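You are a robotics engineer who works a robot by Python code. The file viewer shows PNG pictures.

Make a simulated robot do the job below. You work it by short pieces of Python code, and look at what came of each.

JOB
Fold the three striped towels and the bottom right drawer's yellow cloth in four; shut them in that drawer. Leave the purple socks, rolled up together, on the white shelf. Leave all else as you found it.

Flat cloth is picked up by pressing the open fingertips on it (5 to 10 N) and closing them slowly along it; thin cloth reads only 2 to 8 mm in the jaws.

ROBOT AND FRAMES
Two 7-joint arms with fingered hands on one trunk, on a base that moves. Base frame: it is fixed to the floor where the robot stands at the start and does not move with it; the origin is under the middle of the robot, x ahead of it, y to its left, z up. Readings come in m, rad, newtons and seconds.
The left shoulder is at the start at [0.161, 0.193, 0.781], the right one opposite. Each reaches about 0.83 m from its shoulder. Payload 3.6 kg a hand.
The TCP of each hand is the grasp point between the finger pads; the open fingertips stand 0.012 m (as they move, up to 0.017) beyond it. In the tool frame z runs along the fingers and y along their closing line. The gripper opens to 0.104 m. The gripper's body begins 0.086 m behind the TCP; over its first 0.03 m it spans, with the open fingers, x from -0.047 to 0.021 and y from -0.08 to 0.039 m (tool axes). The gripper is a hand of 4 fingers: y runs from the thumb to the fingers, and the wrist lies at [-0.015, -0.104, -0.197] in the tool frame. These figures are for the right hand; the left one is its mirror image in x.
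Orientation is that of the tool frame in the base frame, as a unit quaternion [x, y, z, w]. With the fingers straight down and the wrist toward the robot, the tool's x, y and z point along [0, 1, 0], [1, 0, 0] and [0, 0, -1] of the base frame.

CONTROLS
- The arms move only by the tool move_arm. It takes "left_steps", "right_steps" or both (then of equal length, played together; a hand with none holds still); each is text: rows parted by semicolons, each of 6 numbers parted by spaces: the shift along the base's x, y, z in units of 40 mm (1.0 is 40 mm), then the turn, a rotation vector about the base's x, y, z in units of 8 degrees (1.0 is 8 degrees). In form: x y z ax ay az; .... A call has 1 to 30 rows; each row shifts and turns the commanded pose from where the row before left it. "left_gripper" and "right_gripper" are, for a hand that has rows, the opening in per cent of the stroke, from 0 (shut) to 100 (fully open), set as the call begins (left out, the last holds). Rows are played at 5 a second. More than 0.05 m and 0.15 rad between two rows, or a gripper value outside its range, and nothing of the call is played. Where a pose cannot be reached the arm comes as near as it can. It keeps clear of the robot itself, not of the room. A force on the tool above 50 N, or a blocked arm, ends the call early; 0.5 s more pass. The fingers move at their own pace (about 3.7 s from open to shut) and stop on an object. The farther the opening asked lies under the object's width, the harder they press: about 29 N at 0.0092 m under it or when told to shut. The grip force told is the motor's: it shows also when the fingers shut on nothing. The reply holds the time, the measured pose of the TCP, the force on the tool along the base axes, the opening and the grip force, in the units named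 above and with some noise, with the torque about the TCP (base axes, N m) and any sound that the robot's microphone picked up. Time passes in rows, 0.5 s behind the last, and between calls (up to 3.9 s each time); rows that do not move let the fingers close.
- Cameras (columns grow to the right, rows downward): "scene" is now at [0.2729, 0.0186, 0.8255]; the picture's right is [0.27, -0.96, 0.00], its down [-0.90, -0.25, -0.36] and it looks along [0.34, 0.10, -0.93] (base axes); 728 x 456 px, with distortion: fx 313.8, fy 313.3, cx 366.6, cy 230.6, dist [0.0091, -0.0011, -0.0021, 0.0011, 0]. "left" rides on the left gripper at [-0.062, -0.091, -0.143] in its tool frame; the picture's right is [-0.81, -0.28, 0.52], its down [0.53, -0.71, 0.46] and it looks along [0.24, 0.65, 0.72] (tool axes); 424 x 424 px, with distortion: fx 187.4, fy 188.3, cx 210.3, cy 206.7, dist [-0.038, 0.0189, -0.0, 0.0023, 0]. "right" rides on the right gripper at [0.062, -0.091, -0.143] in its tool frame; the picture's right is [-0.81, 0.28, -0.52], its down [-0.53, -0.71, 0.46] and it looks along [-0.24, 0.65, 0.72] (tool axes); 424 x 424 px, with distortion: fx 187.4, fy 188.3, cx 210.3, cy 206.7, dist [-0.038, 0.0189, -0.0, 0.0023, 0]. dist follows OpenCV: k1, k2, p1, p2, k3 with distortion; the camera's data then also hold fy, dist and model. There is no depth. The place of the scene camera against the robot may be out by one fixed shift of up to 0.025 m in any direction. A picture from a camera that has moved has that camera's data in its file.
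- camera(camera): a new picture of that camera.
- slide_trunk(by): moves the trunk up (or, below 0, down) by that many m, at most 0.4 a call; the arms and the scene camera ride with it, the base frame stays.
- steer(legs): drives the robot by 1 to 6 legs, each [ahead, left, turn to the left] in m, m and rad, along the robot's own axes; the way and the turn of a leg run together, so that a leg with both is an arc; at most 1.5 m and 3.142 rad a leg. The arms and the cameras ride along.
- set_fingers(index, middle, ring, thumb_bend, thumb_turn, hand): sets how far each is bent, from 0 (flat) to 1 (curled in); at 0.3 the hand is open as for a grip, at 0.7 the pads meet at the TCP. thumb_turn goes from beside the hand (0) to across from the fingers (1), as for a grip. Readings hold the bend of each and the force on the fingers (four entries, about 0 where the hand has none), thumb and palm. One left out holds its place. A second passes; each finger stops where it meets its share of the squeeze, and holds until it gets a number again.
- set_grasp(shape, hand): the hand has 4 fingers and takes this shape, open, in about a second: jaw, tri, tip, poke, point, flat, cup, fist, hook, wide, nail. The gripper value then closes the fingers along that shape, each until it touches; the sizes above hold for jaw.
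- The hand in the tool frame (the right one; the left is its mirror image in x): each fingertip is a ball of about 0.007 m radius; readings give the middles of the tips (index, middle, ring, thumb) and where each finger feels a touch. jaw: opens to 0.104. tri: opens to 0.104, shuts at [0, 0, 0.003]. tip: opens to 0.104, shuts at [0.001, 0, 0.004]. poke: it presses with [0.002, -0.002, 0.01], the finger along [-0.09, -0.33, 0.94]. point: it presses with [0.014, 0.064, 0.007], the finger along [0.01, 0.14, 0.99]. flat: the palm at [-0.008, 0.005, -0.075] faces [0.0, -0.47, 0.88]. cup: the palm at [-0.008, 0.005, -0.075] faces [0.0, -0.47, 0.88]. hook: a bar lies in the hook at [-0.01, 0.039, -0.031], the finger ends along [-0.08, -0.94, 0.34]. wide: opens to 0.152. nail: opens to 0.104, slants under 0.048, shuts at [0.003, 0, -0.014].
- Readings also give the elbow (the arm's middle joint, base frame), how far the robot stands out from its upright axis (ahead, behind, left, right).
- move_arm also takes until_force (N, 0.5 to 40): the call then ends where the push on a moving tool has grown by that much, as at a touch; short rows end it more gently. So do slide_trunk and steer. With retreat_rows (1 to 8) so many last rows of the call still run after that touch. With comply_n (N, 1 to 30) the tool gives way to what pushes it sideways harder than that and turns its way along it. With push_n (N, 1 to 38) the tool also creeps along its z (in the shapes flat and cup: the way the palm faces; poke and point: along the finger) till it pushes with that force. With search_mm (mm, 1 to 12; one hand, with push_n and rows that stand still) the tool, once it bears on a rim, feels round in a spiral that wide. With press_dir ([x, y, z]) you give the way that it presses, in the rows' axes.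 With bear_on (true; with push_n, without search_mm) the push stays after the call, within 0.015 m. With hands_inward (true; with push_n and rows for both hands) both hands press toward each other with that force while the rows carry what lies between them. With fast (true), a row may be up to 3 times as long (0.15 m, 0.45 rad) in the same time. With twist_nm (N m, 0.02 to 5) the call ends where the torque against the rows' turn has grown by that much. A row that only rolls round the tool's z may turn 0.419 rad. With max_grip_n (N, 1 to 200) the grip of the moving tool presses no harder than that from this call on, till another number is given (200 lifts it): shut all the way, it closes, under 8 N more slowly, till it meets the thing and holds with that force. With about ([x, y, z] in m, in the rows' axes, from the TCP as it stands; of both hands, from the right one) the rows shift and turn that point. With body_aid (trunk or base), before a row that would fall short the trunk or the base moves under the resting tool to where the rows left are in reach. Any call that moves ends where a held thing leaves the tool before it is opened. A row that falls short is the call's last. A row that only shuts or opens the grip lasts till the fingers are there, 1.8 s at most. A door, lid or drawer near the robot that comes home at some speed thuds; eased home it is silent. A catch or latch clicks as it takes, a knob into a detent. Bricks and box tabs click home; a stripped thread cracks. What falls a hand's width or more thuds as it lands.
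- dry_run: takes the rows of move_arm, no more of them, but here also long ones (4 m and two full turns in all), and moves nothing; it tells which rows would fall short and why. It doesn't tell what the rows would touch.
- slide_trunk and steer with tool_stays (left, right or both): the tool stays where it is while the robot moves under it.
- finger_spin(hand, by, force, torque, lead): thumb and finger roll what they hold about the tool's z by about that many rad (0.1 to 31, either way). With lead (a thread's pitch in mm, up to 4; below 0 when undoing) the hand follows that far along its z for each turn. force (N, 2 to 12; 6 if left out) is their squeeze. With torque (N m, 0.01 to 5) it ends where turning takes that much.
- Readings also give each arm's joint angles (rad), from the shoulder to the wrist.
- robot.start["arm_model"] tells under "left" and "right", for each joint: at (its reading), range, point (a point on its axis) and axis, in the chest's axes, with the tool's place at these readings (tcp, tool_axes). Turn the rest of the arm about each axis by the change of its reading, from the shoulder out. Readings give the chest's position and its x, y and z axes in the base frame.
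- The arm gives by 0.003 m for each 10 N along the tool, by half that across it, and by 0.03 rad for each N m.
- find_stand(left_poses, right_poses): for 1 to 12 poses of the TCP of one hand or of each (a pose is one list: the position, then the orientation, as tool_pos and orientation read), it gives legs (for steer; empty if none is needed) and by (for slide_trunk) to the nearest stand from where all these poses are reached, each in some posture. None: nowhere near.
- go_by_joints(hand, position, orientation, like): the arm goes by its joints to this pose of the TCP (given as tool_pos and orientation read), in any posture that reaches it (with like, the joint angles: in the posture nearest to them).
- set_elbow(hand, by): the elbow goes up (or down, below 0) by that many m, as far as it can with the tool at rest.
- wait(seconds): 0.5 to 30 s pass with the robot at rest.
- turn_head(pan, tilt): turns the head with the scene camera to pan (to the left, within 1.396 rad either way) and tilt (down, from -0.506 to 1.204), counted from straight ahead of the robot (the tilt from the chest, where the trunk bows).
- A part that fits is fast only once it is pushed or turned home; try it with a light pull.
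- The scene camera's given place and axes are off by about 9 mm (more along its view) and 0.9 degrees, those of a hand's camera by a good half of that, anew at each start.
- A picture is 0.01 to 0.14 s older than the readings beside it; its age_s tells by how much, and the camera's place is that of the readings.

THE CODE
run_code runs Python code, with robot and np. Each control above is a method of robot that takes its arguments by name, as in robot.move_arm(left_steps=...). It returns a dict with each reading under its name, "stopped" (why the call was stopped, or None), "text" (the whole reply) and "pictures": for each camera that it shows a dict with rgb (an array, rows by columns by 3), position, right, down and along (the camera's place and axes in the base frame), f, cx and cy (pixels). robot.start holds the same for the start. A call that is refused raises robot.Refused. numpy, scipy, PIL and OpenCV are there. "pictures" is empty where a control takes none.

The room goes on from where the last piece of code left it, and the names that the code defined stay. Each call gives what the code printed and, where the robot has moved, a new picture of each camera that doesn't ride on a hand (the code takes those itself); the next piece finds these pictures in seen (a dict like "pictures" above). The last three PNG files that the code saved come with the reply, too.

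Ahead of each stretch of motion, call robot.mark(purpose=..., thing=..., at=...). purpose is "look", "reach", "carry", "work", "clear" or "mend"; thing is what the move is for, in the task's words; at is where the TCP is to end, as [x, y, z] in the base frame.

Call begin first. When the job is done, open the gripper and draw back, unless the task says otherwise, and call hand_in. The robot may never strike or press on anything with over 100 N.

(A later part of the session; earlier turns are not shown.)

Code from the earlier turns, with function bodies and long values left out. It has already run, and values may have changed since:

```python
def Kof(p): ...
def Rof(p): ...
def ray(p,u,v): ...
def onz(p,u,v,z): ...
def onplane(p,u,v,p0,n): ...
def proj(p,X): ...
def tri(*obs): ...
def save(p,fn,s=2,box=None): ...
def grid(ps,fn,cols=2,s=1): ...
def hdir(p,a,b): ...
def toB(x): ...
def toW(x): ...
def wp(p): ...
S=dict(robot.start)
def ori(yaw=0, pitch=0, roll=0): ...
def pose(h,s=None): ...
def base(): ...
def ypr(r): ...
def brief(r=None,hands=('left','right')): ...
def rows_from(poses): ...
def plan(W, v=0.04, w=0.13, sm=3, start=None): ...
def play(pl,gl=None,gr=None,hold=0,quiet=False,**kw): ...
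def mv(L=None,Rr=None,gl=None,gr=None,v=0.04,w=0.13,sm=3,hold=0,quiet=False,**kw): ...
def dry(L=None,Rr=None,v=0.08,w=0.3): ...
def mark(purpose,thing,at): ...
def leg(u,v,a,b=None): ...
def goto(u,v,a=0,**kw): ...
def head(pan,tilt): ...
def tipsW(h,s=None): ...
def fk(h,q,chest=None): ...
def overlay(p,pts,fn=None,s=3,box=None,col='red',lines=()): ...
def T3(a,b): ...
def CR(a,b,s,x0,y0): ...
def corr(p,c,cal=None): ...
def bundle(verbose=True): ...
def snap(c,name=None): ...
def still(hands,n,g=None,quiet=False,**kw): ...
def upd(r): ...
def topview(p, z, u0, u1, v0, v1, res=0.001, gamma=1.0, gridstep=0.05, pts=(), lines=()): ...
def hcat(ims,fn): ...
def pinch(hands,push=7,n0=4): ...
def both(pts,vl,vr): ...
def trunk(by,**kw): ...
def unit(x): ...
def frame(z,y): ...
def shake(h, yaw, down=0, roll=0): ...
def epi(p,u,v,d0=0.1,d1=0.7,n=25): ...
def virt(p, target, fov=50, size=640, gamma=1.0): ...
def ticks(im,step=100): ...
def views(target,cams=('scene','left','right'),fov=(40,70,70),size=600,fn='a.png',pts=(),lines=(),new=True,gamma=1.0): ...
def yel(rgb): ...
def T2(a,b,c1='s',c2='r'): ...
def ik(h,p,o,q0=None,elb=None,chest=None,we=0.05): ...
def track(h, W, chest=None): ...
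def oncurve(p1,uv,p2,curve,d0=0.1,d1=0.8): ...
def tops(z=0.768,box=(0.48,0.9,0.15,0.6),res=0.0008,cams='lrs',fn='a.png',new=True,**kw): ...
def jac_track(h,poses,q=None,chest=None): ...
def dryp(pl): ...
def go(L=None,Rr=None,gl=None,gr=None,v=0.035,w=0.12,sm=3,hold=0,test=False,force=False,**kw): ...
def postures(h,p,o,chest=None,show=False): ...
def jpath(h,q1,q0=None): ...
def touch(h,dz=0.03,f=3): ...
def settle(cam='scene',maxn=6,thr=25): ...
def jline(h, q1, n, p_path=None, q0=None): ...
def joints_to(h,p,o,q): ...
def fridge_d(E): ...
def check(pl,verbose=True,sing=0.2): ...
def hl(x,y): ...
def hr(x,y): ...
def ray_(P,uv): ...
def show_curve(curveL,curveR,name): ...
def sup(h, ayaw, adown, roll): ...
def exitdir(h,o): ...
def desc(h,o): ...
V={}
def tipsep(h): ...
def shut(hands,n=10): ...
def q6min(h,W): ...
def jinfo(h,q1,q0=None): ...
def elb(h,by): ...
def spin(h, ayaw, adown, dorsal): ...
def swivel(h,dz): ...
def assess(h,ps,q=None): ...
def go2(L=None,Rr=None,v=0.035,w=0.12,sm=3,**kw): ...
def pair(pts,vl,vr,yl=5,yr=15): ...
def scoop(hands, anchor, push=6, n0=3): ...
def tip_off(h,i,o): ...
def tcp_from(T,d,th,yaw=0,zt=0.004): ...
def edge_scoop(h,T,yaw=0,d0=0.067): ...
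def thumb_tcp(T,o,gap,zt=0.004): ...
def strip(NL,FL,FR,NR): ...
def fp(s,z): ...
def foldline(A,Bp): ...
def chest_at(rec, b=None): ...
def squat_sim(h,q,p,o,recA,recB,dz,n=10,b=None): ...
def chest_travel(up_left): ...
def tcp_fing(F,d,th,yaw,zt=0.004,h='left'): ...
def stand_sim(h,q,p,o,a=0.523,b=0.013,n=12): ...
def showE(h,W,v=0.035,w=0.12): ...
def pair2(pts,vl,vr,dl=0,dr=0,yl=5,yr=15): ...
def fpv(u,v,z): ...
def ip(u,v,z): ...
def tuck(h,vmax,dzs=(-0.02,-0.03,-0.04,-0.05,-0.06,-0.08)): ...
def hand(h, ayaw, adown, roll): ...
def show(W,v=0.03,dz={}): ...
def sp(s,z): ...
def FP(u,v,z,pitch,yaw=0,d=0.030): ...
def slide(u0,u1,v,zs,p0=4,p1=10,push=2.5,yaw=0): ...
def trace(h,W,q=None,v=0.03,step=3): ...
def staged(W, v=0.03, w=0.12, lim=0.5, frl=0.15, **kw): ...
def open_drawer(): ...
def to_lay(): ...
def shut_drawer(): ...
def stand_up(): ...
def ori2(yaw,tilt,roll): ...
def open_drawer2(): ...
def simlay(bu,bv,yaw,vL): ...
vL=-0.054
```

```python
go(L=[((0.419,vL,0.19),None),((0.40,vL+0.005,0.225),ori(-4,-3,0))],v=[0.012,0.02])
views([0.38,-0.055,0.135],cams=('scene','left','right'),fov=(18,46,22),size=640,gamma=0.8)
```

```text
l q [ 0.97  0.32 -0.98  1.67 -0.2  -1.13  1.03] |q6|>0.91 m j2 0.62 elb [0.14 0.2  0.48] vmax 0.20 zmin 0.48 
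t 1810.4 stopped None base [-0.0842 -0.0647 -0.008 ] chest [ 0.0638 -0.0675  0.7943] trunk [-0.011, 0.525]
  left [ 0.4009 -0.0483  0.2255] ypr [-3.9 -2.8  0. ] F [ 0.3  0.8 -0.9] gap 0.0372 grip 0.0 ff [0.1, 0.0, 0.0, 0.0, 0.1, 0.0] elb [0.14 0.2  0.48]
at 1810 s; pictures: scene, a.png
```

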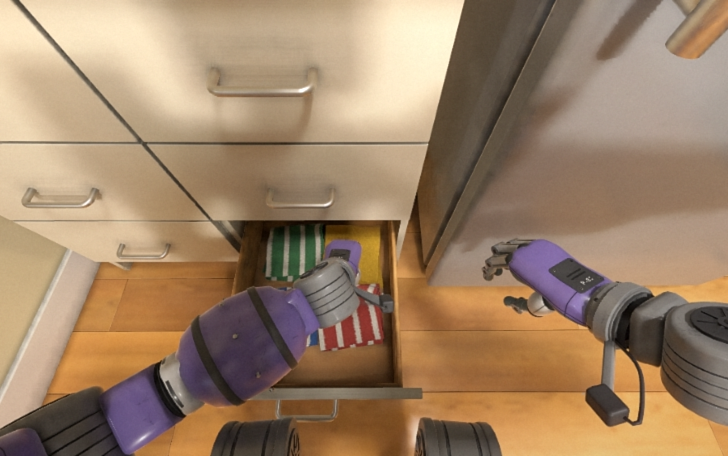

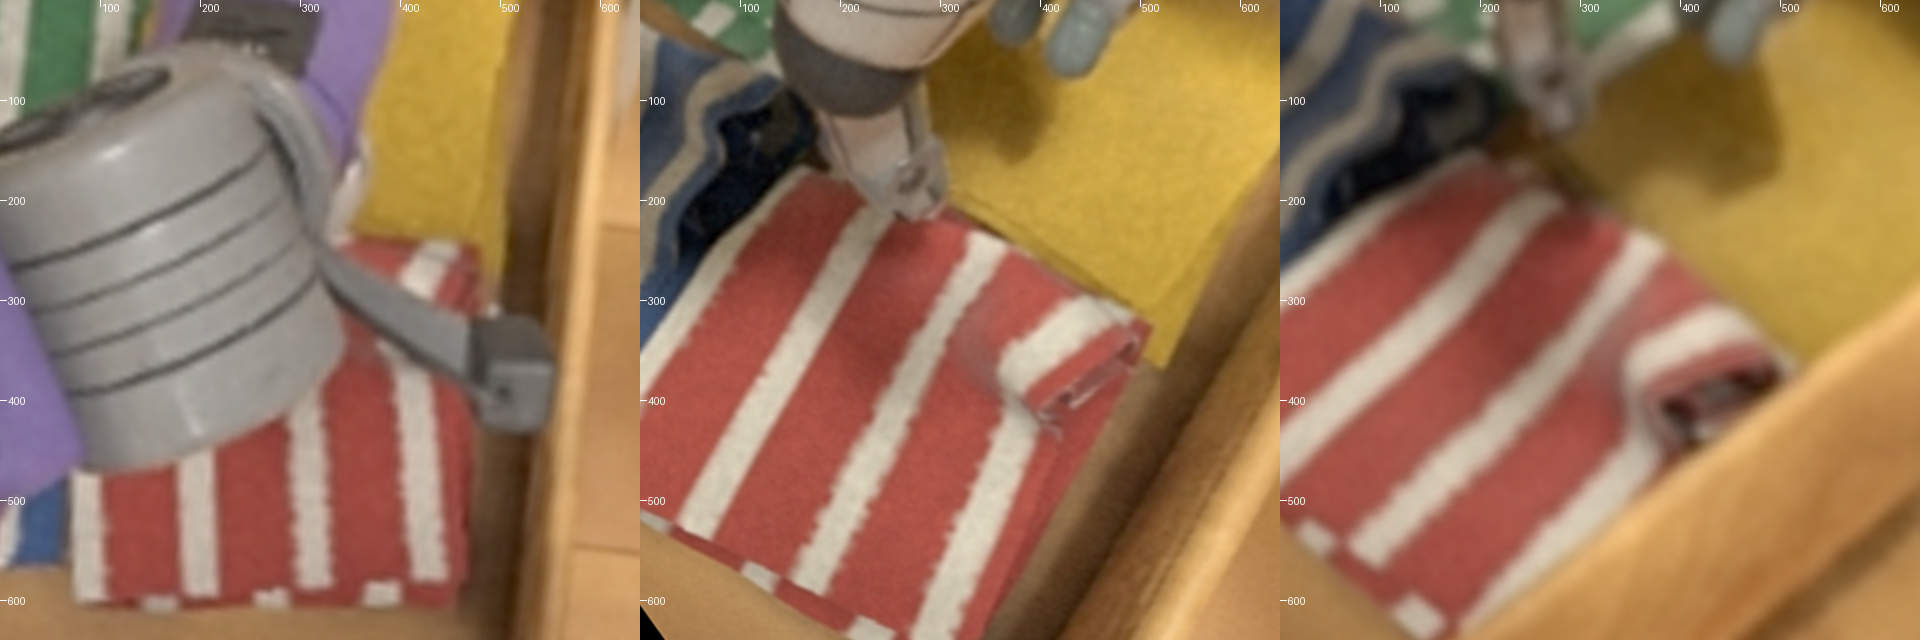

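```python
for n_,obs in [('loop rear top',((V['l'],400,385),(V['r'],372,385))),('loop front top',((V['l'],508,325),(V['r'],505,362))),('white rear',((V['l'],365,360),(V['r'],345,360))),('mid white fold',((V['l'],348,238),(V['r'],365,240))),('2nd white',((V['l'],235,212),(V['r'],265,196)))]:
    X,e=tri(*obs); print(n_,X.round(3),e)
tops(0.122,box=(0.24,0.62,-0.15,0.20),res=0.0006,cams='slr',fn='b.png',new=False)
views([0.40,-0.10,0.145],cams=('left','right'),fov=(22,11),size=700,gamma=0.7,new=False)
```

```text
loop rear top [ 0.371 -0.089  0.148] [0.0017, 0.0017]
loop front top [ 0.407 -0.106  0.145] [0.0027, 0.0027]
white rear [ 0.373 -0.075  0.144] [0.0015, 0.0015]
mid white fold [ 0.404 -0.048  0.146] [0.0008, 0.0008]
2nd white [ 0.395 -0.01   0.139] [0.0014, 0.0014]
at 1810 s; pictures: b.png, a.png
```

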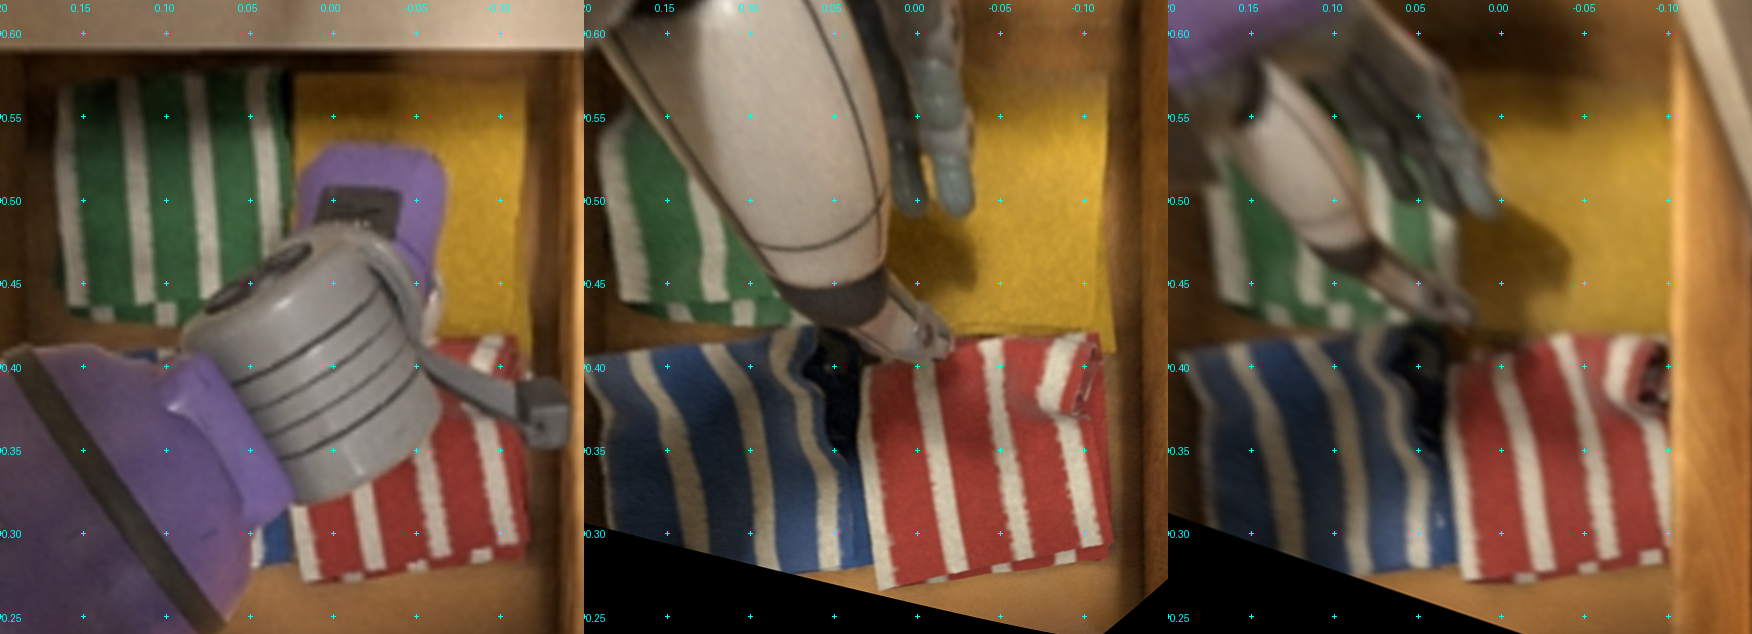

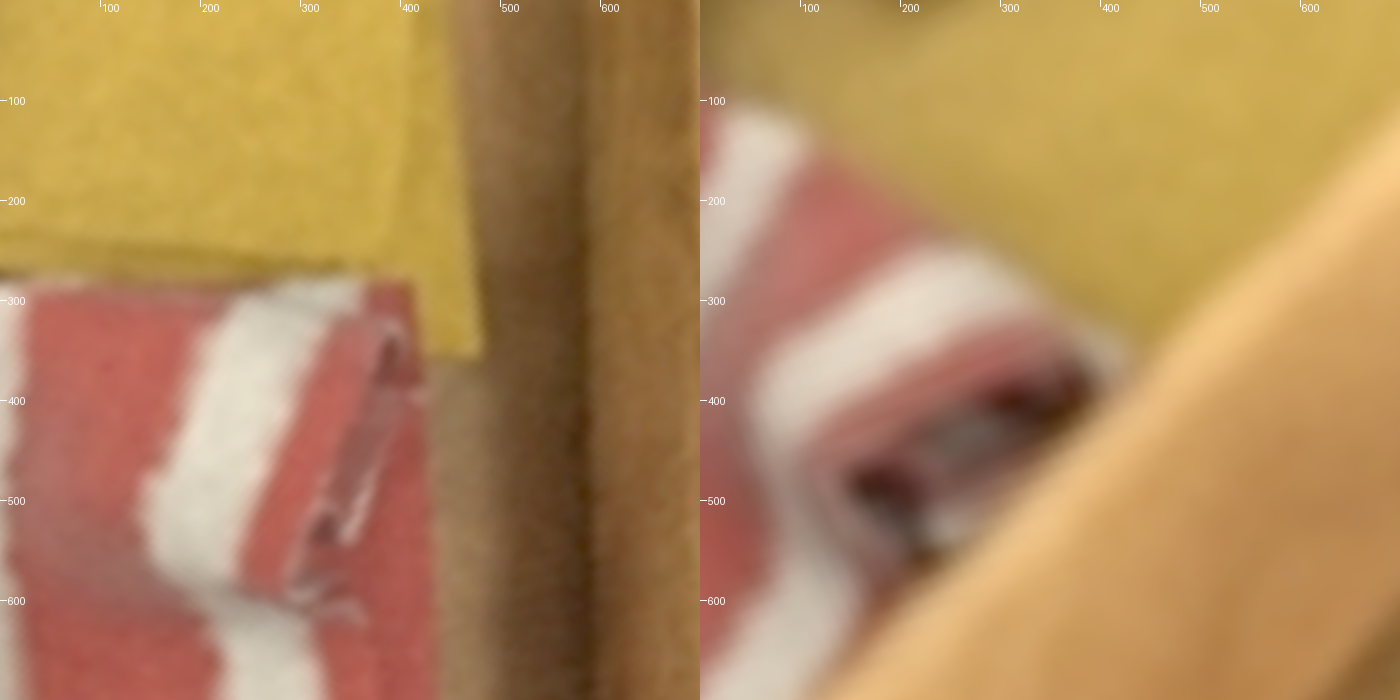

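```python
views([0.385,0.05,0.14],cams=('left','right'),fov=(32,17),size=800,gamma=0.5,new=False)
```

```text
at 1810 s; pictures: a.png
```

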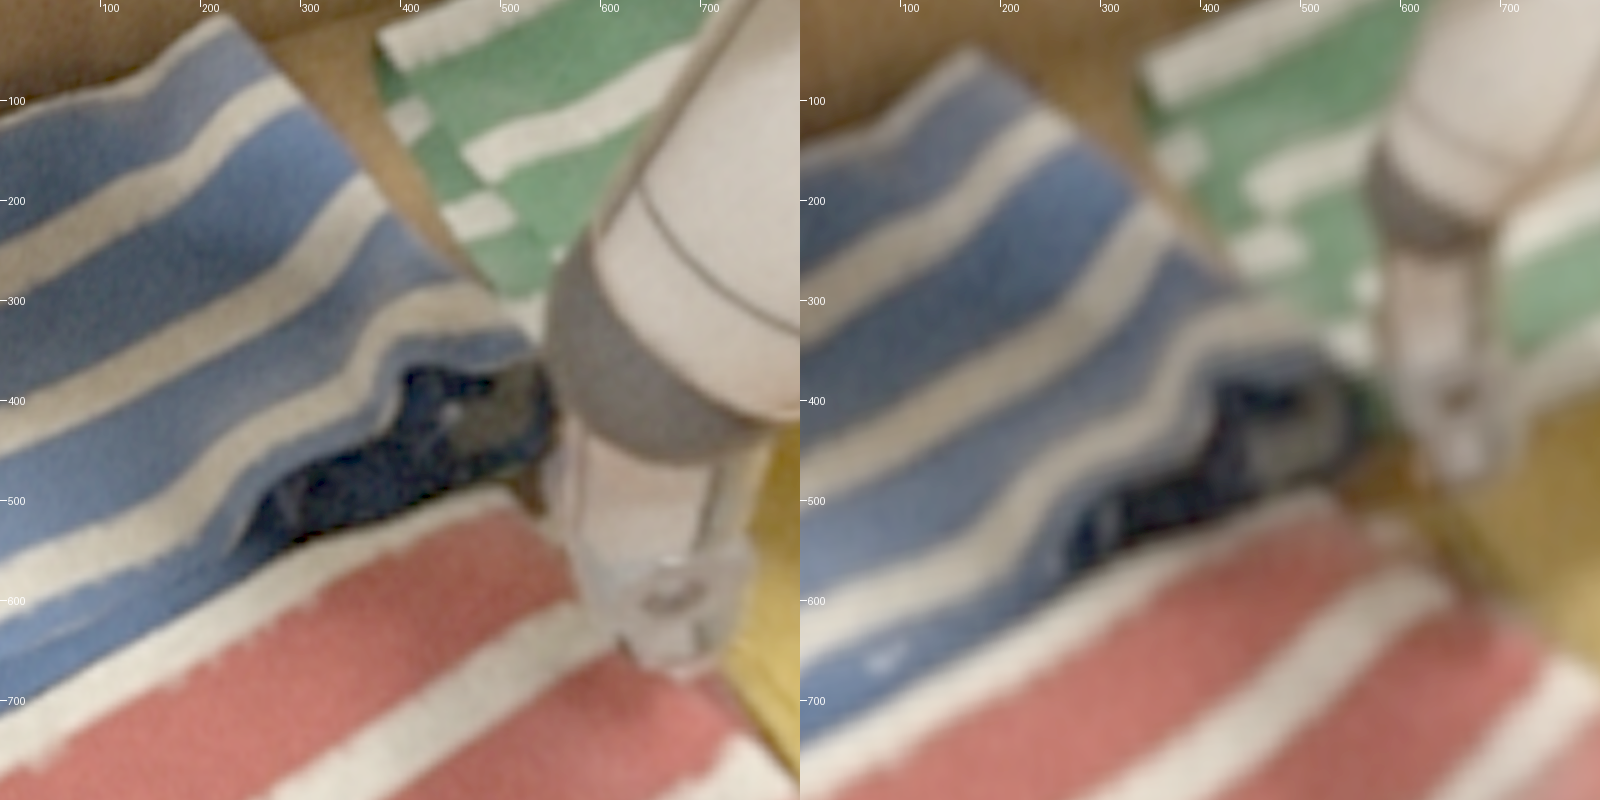

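```python
for n_,obs in [('blue top',((V['l'],405,362),(V['r'],415,378))),('hump',((V['l'],285,462),(V['r'],290,495))),('far corner',((V['l'],226,17),(V['r'],172,48))),('stripe3',((V['l'],375,192),(V['r'],362,215))),('stripe2',((V['l'],290,88),(V['r'],255,120)))]:
    X,e=tri(*obs); print(n_,X.round(3),e)
```

```text
blue top [0.394 0.061 0.133] [0.0019, 0.0019]
hump [0.364 0.06  0.116] [0.0015, 0.0015]
far corner [0.39  0.153 0.159] [0.0019, 0.0019]
stripe3 [0.404 0.098 0.146] [0.002, 0.002]
stripe2 [0.395 0.128 0.155] [0.0023, 0.0023]
at 1810 s; pictures: none, as the robot has not moved
```

```python
mark('work','red striped towel: press its fold flat',(0.395,-0.092,0.137))
o=ori(-20,-4,0)
W=[((0.372,-0.09,0.178),o)]
print(np.round(np.array([0.395,-0.092,0.135])+o.apply([-0.062,-0.091,-0.143]),3))
go(L=W,gl=14,v=0.012)
r=go(L=[((0.378,-0.091,0.158),o),((0.396,-0.092,0.133),o)],v=0.004,sm=1,until_force=2.0)
print(tipsW('left').round(3).tolist())
go(L=[(pose('left')[0]+[0,0.002,0.03],o),((0.38,-0.03,0.195),ori(-12,-4,0))],v=[0.008,0.018])
views([0.385,-0.07,0.135],cams=('scene','left','right'),fov=(18,50,20),size=640,gamma=0.8)
```

```text
[ 0.298 -0.123  0.284]
  l q [ 1.02  0.28 -1.11  1.48 -0.16 -0.91  0.9 ] |q6|>0.91 m j2 0.68 elb [0.15 0.19 0.48] vmax 0.20 zmin 0.48 
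t 1812.5 stopped None base [-0.0842 -0.0647 -0.008 ] chest [ 0.0638 -0.0675  0.7944] trunk [-0.011, 0.525]
  left [ 0.372  -0.09    0.1776] ypr [-20.1  -4.1   0.1] F [ 0.5  0.6 -0.4] gap 0.014 grip 0.0 ff [0.0, 0.0, 0.0, 0.0, 0.0, 0.0] elb [0.15 0.19 0.48]
  l q [ 1.08  0.18 -1.12  1.18 -0.17 -0.73  0.93] |q6|>0.73 m j2 0.58 elb [0.17 0.16 0.48] vmax 0.18 zmin 0.48 
t 1815.5 stopped stopped in row 13 (left hand): the force on the tool changed by as much as was asked; the commanded pose now lies on the row's line, as far along as the tool got base [-0.0815 -0.0663 -0.01  ] chest [ 0.0638 -0.0675  0.7944] trunk [-0.01, 0.526]
  left [ 0.3913 -0.0915  0.14  ] ypr [-20.   -4.1   0.1] F [0.3 0.6 0.3] gap 0.014 grip 0.1 ff [0.1, 0.0, 0.0, 0.1, 0.0, 0.0] elb [0.16 0.16 0.48]
[[0.402, -0.102, 0.135], [0.408, -0.086, 0.135], [0.415, -0.071, 0.139], [0.377, -0.086, 0.139]]
  l q [ 0.96  0.41 -1.02  1.63 -0.14 -0.97  0.96] |q6|>0.77 m j2 0.60 elb [0.13 0.23 0.49] vmax 0.23 zmin 0.48 
t 1818.5 stopped None base [-0.0816 -0.0663 -0.01  ] chest [ 0.0638 -0.0675  0.7944] trunk [-0.01, 0.526]
  left [ 0.3806 -0.0302  0.1945] ypr [-12.2  -3.9  -0.3] F [ 0.4  0.5 -0.6] gap 0.0143 grip 0.1 ff [0.0, 0.1, 0.0, 0.1, 0.0, 0.0] elb [0.13 0.23 0.49]
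at 1819 s; pictures: scene, a.png
```

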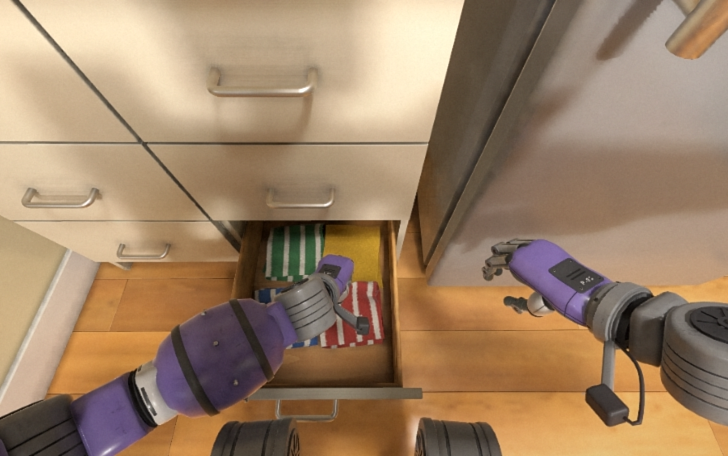

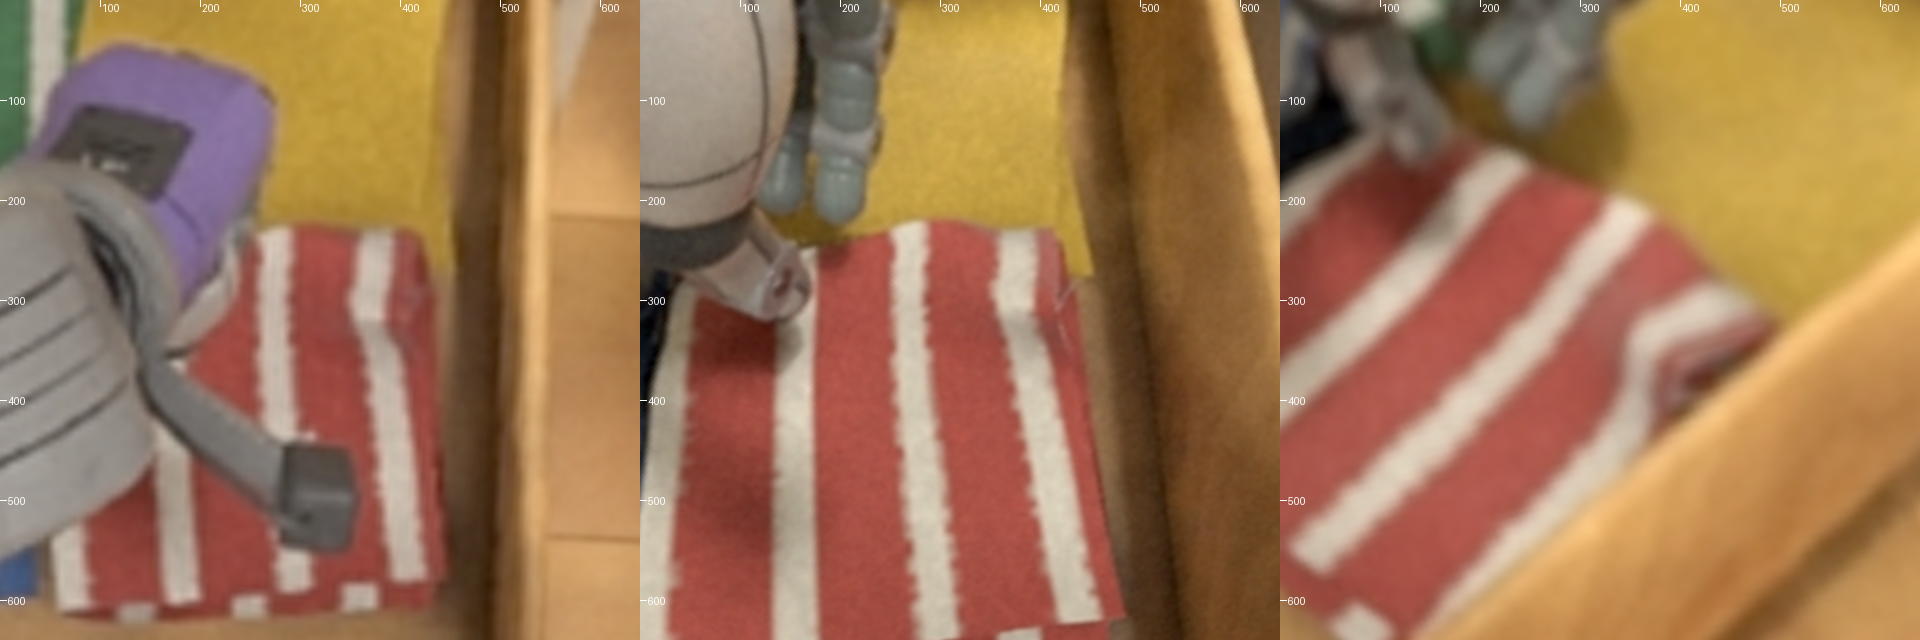

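```python
mark('work','blue striped towel: press its fold flat',(0.392,0.052,0.137))
o=ori(-6,-4,0)
go(L=[((0.368,0.035,0.19),o),((0.37,0.05,0.172),o)],v=0.014)
r=go(L=[((0.375,0.051,0.156),o),((0.39,0.051,0.134),o)],v=0.004,sm=1,until_force=2.0)
mark('clear','blue striped towel',(0.33,0.08,0.32))
go(L=[(pose('left')[0]+[0,0.002,0.035],o),((0.37,0.075,0.24),ori(-4,-3,0)),((0.33,0.11,0.32),ori(-3,-4,0))],v=[0.008,0.02,0.025])
tops(0.122,box=(0.24,0.62,-0.15,0.20),res=0.0006,cams='slr',fn='b.png')
views([0.385,0.03,0.135],cams=('scene','left','right'),fov=(32,50,30),size=640,gamma=0.7,new=False)
```

```text
l q [ 0.87  0.55 -0.95  1.63 -0.16 -0.85  1.06] |q6|>0.85 m j2 0.82 elb [0.11 0.27 0.5 ] vmax 0.27 zmin 0.49 
t 1820.7 stopped None base [-0.0816 -0.0663 -0.01  ] chest [ 0.0638 -0.0675  0.7942] trunk [-0.01, 0.526]
  left [0.3697 0.0502 0.1722] ypr [-6.1 -3.9  0.1] F [ 0.4  0.5 -0.8] gap 0.0143 grip 0.0 ff [0.0, 0.0, 0.0, 0.0, 0.0, 0.1] elb [0.11 0.27 0.5 ]
  l q [ 0.93  0.47 -0.96  1.4  -0.17 -0.72  1.06] |q6|>0.72 m j2 0.87 elb [0.13 0.24 0.49] vmax 0.27 zmin 0.49 
t 1823.7 stopped stopped in row 11 (left hand): the force on the tool changed by as much as was asked; the commanded pose now lies on the row's line, as far along as the tool got base [-0.0816 -0.0663 -0.01  ] chest [ 0.0637 -0.0675  0.7942] trunk [-0.01, 0.526]
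  left [0.3896 0.0504 0.1359] ypr [-5.5 -3.9  0.1] F [0.  0.8 1.2] gap 0.0143 grip 0.0 ff [0.1, 0.0, 0.0, 0.0, 0.0, 0.0] elb [0.12 0.24 0.49]
  l q [ 0.74  0.94 -0.8   2.29  0.01 -1.17  1.11] |q6|>0.74 m j4 0.23 elb [0.08 0.37 0.58] vmax 0.37 zmin 0.49 
t 1827.0 stopped None base [-0.0816 -0.0663 -0.01  ] chest [ 0.0638 -0.0675  0.7943] trunk [-0.01, 0.526]
  left [0.329  0.1105 0.3196] ypr [-3.6 -4.3 -0.1] F [ 0.3  0.6 -0.8] gap 0.0148 grip 0.1 ff [0.0, 0.0, 0.0, 0.1, 0.0, 0.0] elb [0.08 0.37 0.58]
at 1827 s; pictures: scene, b.png, a.png
```

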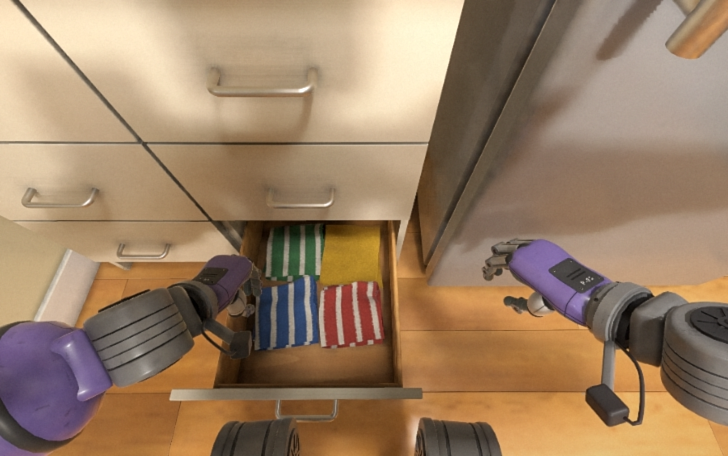

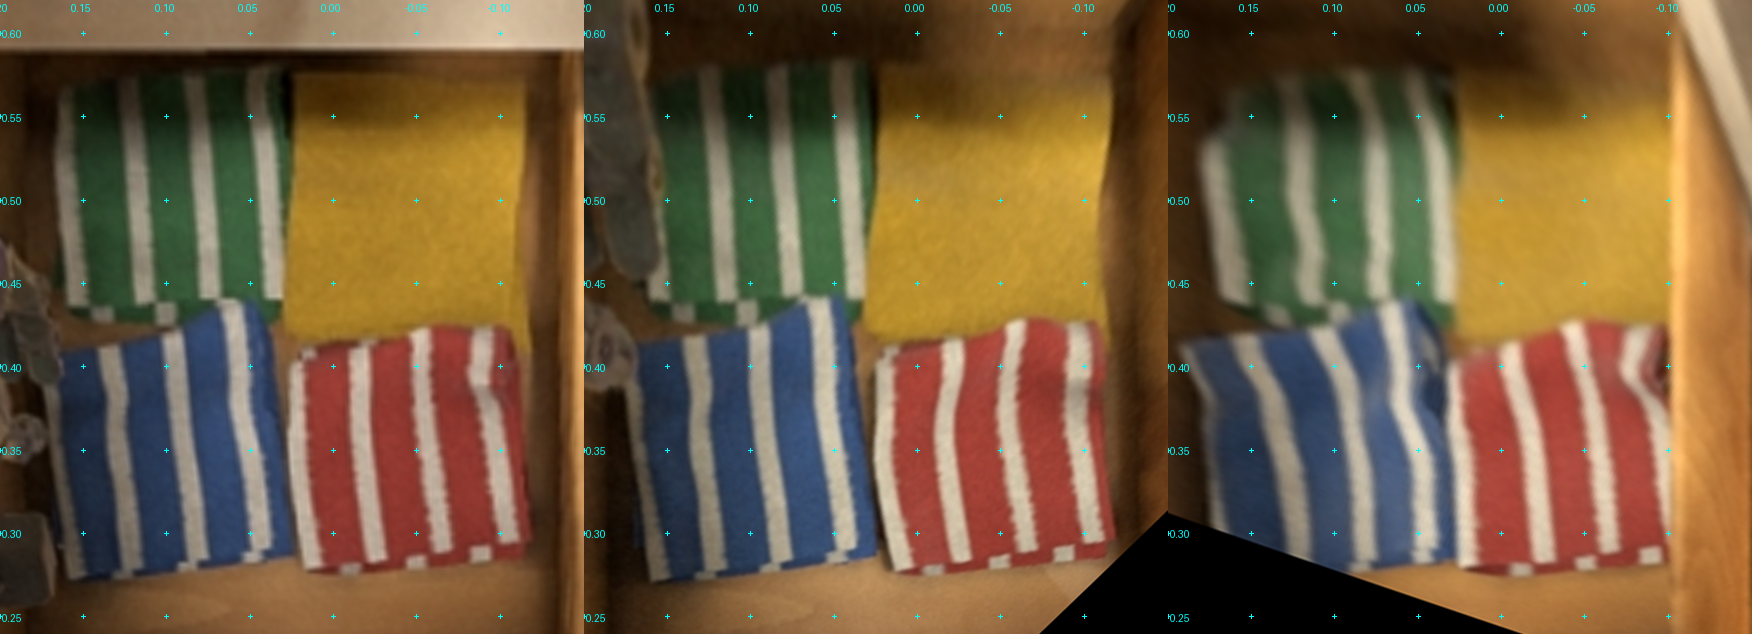

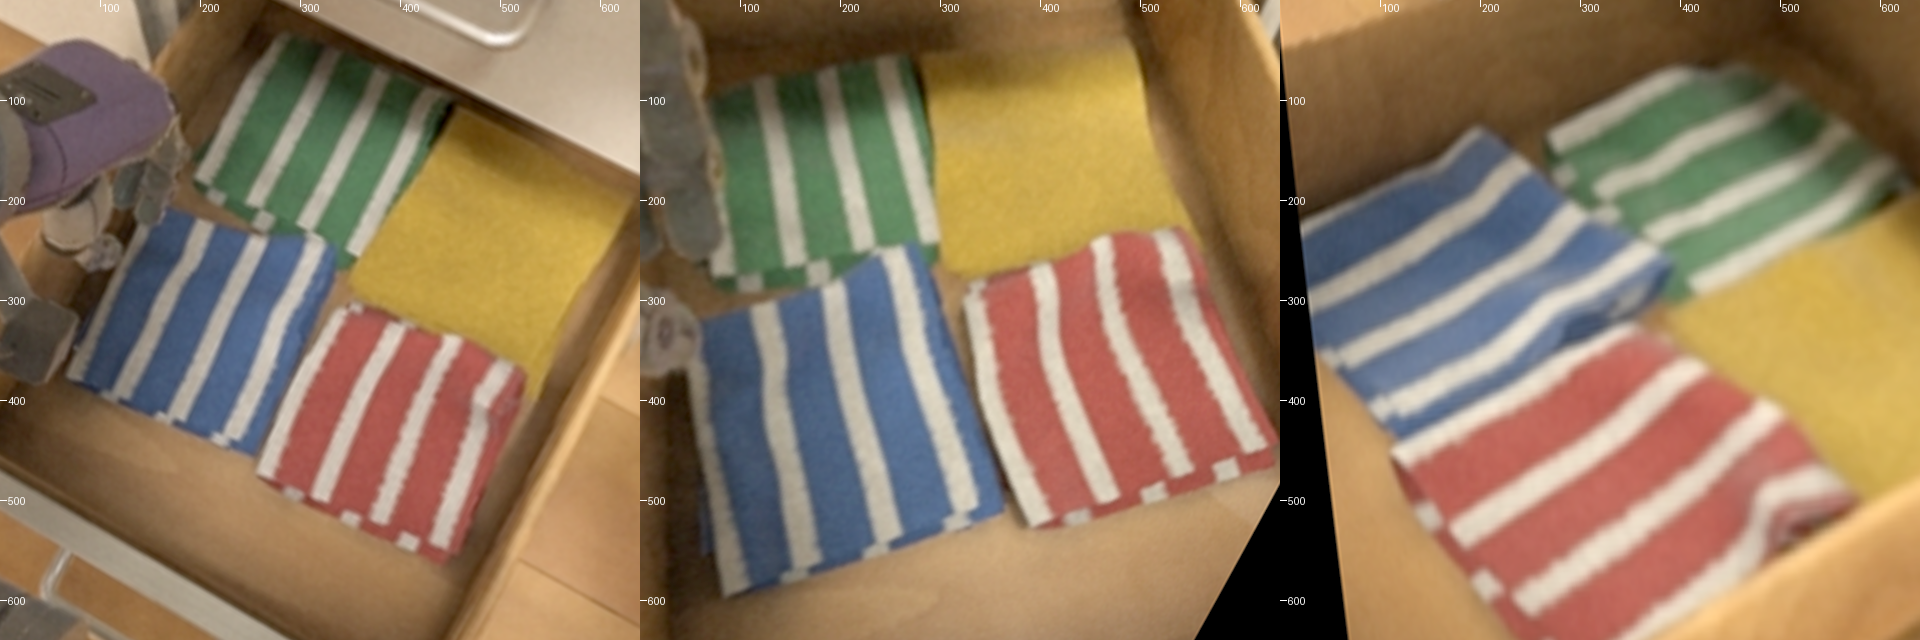

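```python
mark('reach','bottom right drawer',(0.135,0.025,0.285))
W=[((0.30,0.03,0.355),ori(-4,-2,0)),((0.221,-0.024,0.36),ori(-4,-5,0))]
show({'left':W})
for dz in (-0.03,-0.06,-0.09): show({'left':W},dz={'left':dz})
```

```text
left {'vmax': 0.36, 'fr': 0.36, 'q6': 1.19, 'err': 0.0, 'q': [0.64, 0.53, -1.14, 2.46, -0.47, -1.64, 1.04], 'e': [0.04, 0.26, 0.5]}
left {'vmax': 0.33, 'fr': 0.36, 'q6': 1.19, 'err': 0.0, 'q': [0.42, 0.42, -0.93, 2.46, -0.53, -1.52, 0.84], 'e': [-0.02, 0.23, 0.5]}
left {'vmax': 0.27, 'fr': 0.36, 'q6': 1.2, 'err': 0.0, 'q': [0.21, 0.24, -0.74, 2.46, -0.57, -1.37, 0.59], 'e': [-0.08, 0.18, 0.52]}
left {'vmax': 0.12, 'fr': 0.36, 'q6': 1.04, 'err': 0.0, 'q': [-0.11, -0.24, -0.47, 2.46, -0.53, -1.04, 0.04], 'e': [-0.15, 0.04, 0.58]}
at 1827 s; pictures: none, as the robot has not moved
```

```python
go(L=W,gl=8,v=0.03)
goto(-0.188,0.008,0.0); print('leant' in S['text'],S['stopped'])
for u0,yy,pp in [(0.133,0,-6),(0.136,4,-10),(0.14,4,-12)]:
    W1=[((u0,0.028,0.287),ori(yy,pp,0))]
    ok=go(L=W1,v=0.02,test=True)
    if ok: break
if ok:
    go(L=W1,v=0.02)
    W2=[((0.23,0.028,0.280),ori(0,0,0)),((0.33,0.03,0.275),ori(0,18,0)),((0.425,0.04,0.27),ori(0,32,0))]
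    print(go(L=W2,v=0.02,test=True))
    views([0.19,0.03,0.28],cams=('scene','right'),fov=(40,60),size=600)
```

```text
l q [ 0.64  0.53 -1.14  2.46 -0.47 -1.64  1.04] |q6|>1.19 m j4 0.05 elb [0.04 0.26 0.5 ] vmax 0.36 zmin 0.50 
t 1829.3 stopped None base [-0.0816 -0.0663 -0.01  ] chest [ 0.0638 -0.0675  0.7941] trunk [-0.01, 0.526]
  left [ 0.2212 -0.0241  0.3604] ypr [-3.8 -4.9 -0.1] F [ 0.6  0.7 -0.8] gap 0.0078 grip 0.0 ff [0.0, 0.0, 0.0, 0.1, 0.0, 0.0] elb [0.04 0.26 0.5 ]
t 1830.7 stopped None base [-0.1915  0.0071  0.003 ] chest [-0.0437  0.008   0.7941] trunk [-0.01, 0.526]
  left [0.1134 0.0534 0.3603] ypr [-3.1 -5.  -0.1] F [ 0.1  0.7 -0.8] gap 0.0078 grip 0.1 ff [0.0, 0.0, 0.0, 0.0, 0.0, 0.1] elb [-0.07  0.34  0.5 ]
  right [ 0.2206 -0.1935  0.3956] ypr [28.6 10.   0. ] F [-1.1 -1.9  0.8] gap 0.0265 grip 0.1 ff [0.0, 0.0, 0.1, 0.0, 0.0, 0.1] elb [ 0.02 -0.49  0.74]
False None
  l q [ 0.67  0.43 -1.12  2.16 -0.46 -1.47  1.15] |q6|>1.47 m j4 0.07 elb [-0.07  0.31  0.49] vmax 0.34 zmin 0.49 
test True True
  l q [ 0.67  0.43 -1.12  2.16 -0.46 -1.47  1.15] |q6|>1.47 m j4 0.07 elb [-0.07  0.31  0.49] vmax 0.34 zmin 0.49 
t 1833.6 stopped None base [-0.192   0.0074  0.003 ] chest [-0.0442  0.0083  0.7945] trunk [-0.01, 0.526]
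  left [0.1332 0.0284 0.2872] ypr [-0.3 -5.9  0.1] F [ 0.2  0.9 -0.9] gap 0.0078 grip 0.1 ff [0.0, 0.1, 0.0, 0.0, 0.0, 0.1] elb [0.08 0.33 0.52]
  l q [ 1.48  0.36 -1.67  1.39 -0.65 -1.17  1.96] |q6|>1.17 m j6 0.36 elb [0.15 0.28 0.54] vmax 0.33 zmin 0.52 
test True True
True
at 1834 s; pictures: scene, a.png
```

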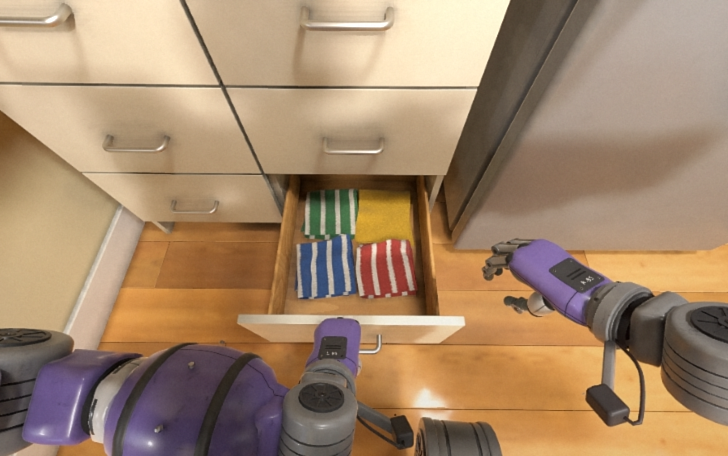

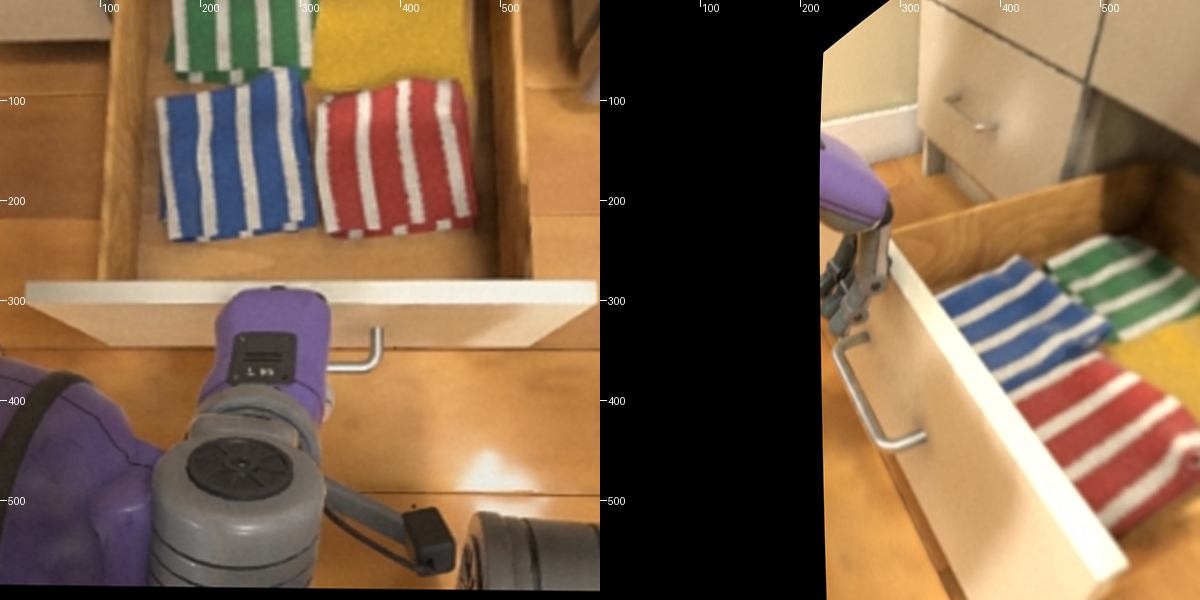

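```python
mark('work','shut the bottom right drawer',(0.454,0.04,0.27))
r=go(L=W2,v=0.02,until_force=28)
print(S['text'][-200:])
if not r['stopped']:
    r=go(L=[((0.472,0.04,0.27),None)],v=0.0012,sm=1,until_force=10); print(S['text'][-300:])
views([0.48,0.03,0.3],cams=('scene','left','right'),fov=(40,80,60),size=560)
```

```text
l q [ 1.48  0.36 -1.67  1.39 -0.65 -1.17  1.96] |q6|>1.17 m j6 0.36 elb [0.15 0.28 0.54] vmax 0.33 zmin 0.52 
t 1845.9 stopped None base [-0.192   0.0074  0.003 ] chest [-0.0444  0.0081  0.7943] trunk [-0.01, 0.526]
  left [0.4185 0.0361 0.2689] ypr [-0.2 32.1 -0.3] F [-11.2  -4.8  -0.2] gap 0.0081 grip 0.2 ff [0.0, 12.4, 0.1, 0.0, 0.0, 0.0] elb [0.14 0.28 0.53]
, 0.29, 0.34, 0.57]
chest position: [-0.0451, 0.002, 0.7943]
chest axes: [[0.6667, 0.0961, -0.7391], [-0.1426, 0.9898, 0.0001], [0.7315, 0.1053, 0.6736]]
head pan, tilt: [0.002, 1.098]
stops so far: 4
  l q [ 1.53  0.3  -1.64  1.22 -0.62 -1.04  1.99] |q6|>1.04 m j2 0.70 elb [0.16 0.27 0.54] vmax 0.28 zmin 0.53 
t 1854.3 stopped stopped in row 14 (left hand): the force on the tool changed by as much as was asked; the commanded pose now lies on the row's line, as far along as the tool got base [-0.1919  0.0075  0.003 ] chest [-0.0442  0.0084  0.7939] trunk [-0.01, 0.527]
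  left [0.4543 0.0357 0.2666] ypr [ 0.1 32.7 -0.4] F [-7.9  0.3 -0.4] gap 0.0078 grip 0.1 ff [0.1, 9.5, 0.0, 0.1, 0.0, 0.0] elb [0.16 0.27 0.54]
]
chest axes: [[0.6667, 0.0961, -0.7391], [-0.1427, 0.9898, 0.0], [0.7315, 0.1055, 0.6736]]
head pan, tilt: [0.002, 1.098]
stops so far: 4
stopped in row 14 (left hand): the force on the tool changed by as much as was asked; the commanded pose now lies on the row's line, as far along as the tool got
at 1854 s; pictures: scene, a.png
```

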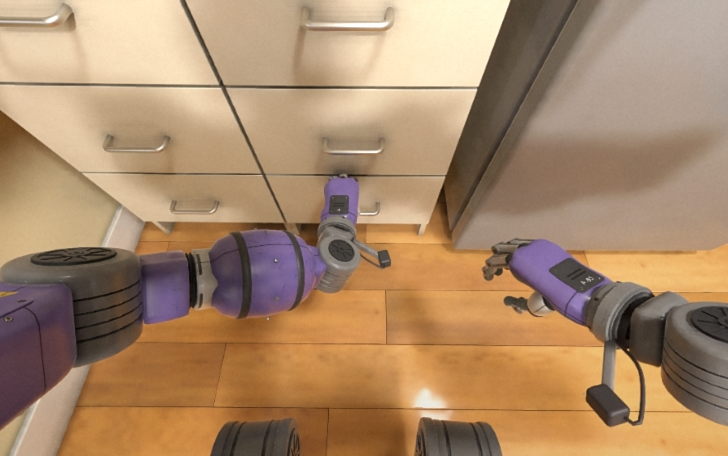

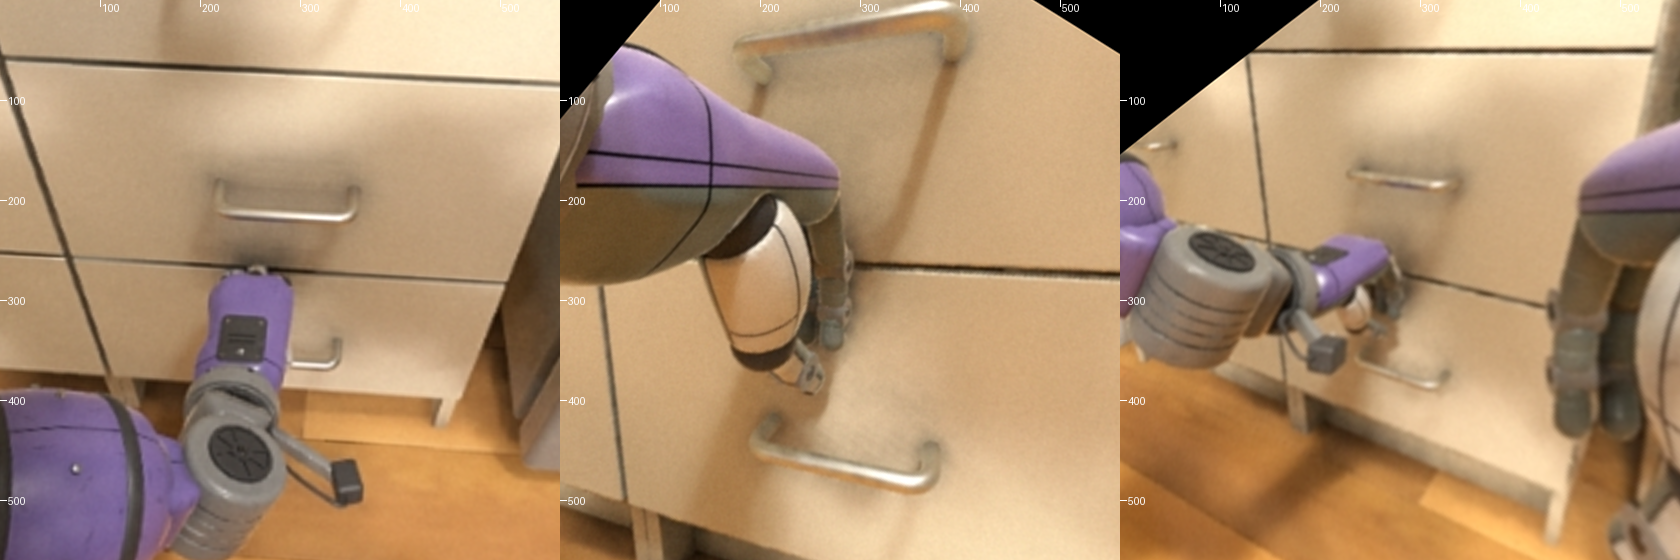

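```python
print('thud' in S['text'])
mark('clear','bottom right drawer',(0.35,0.125,0.42))
elb('right',-0.2)
Lw=[((0.41,0.05,0.275),None),((0.35,0.125,0.42),ori(18,38))]; Rw=[((0.25,-0.18,0.40),None),((0.285,-0.115,0.42),ori(15,30))]
for dz in ({},{'left':-0.03},{'left':-0.06}): show({'left':Lw,'right':Rw},dz=dz)
```

```text
False
>> right hand out of reach, approached as far as the arm can: row 1
right elbow [-0.087 -0.469  0.661] [0.154, 1.157, -0.143, 2.433, 0.213, -0.602, 0.653] None
left {'vmax': 0.36, 'fr': 0.33, 'q6': 1.11, 'err': 0.0, 'q': [1.43, 0.62, -1.58, 2.11, -0.68, -1.8, 1.71], 'e': [0.12, 0.36, 0.56]}
right {'vmax': -0.34, 'fr': 0.26, 'q6': 0.62, 'err': 0.0, 'q': [0.33, 0.54, -0.33, 2.39, -0.28, -0.64, 0.61], 'e': [-0.13, -0.34, 0.53]}
dist 0.249 0.354
left {'vmax': 0.35, 'fr': 0.33, 'q6': 0.97, 'err': 0.0, 'q': [1.12, 0.58, -1.22, 2.11, -0.85, -1.6, 1.51], 'e': [0.05, 0.35, 0.52]}
right {'vmax': -0.34, 'fr': 0.26, 'q6': 0.62, 'err': 0.0, 'q': [0.33, 0.54, -0.33, 2.39, -0.28, -0.64, 0.61], 'e': [-0.13, -0.34, 0.53]}
dist 0.249 0.354
left {'vmax': 0.28, 'fr': 0.33, 'q6': 0.7, 'err': 0.0, 'q': [0.7, 0.32, -0.73, 2.11, -1.05, -1.21, 1.22], 'e': [-0.05, 0.28, 0.48]}
right {'vmax': -0.34, 'fr': 0.26, 'q6': 0.62, 'err': 0.0, 'q': [0.33, 0.54, -0.33, 2.39, -0.28, -0.64, 0.61], 'e': [-0.13, -0.34, 0.53]}
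dist 0.249 0.354
at 1857 s; pictures: scene
```

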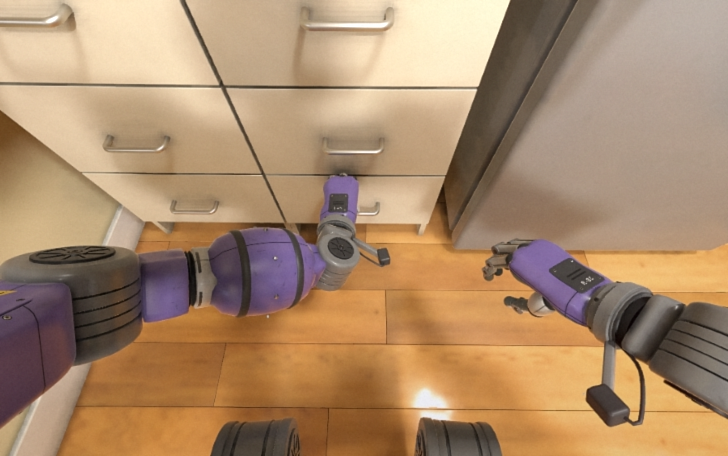

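```python
go(L=Lw,Rr=Rw,gl=55,gr=55)
print('leant' in S['text'])
views([0.48,0.025,0.2],cams=('scene','left'),fov=(40,70),size=600,pts=[np.array([0.455,v,0.20]) for v in (-0.025,0.025,0.075)])
if toW(np.array(S['left_elbow']))[1]>0.26: tuck('left',0.24,dzs=(-0.02,-0.03,-0.04,-0.05,-0.06,-0.08,-0.1,-0.13,-0.16))
print(toW(np.array(S['left_elbow'])))
```

```text
l q [ 1.43  0.62 -1.58  2.11 -0.68 -1.8   1.71] |q6|>1.11 m j6 0.20 elb [0.12 0.36 0.56] vmax 0.36 zmin 0.54 
  r q [ 0.33  0.54 -0.33  2.39 -0.28 -0.64  0.61] |q6|>0.62 m j4 0.09 elb [-0.13 -0.34  0.53] fr 0.26 
t 1859.4 stopped None base [-0.192   0.0074  0.003 ] chest [-0.0442  0.0083  0.7942] trunk [-0.01, 0.527]
  left [0.3518 0.1256 0.4208] ypr [17.8 37.7 -0.1] F [2.1 0.  0.2] gap 0.0572 grip 0.1 ff [0.1, 0.1, 0.1, 0.0, 0.1, 0.1] elb [0.12 0.36 0.56]
  right [ 0.2846 -0.1147  0.4197] ypr [15.2 29.7 -0.1] F [-1.5 -1.8  1.5] gap 0.058 grip 0.0 ff [0.0, 0.0, 0.1, 0.0, 0.1, 0.0] elb [-0.13 -0.34  0.53]
False
tuck -0.086 [-0.085  0.238  0.473]
left elbow [-0.055  0.274  0.475] [0.684, 0.298, -0.705, 2.112, -1.04, -1.18, 1.194] None
[-0.0551  0.2741  0.475 ]
at 1861 s; pictures: scene, a.png
```

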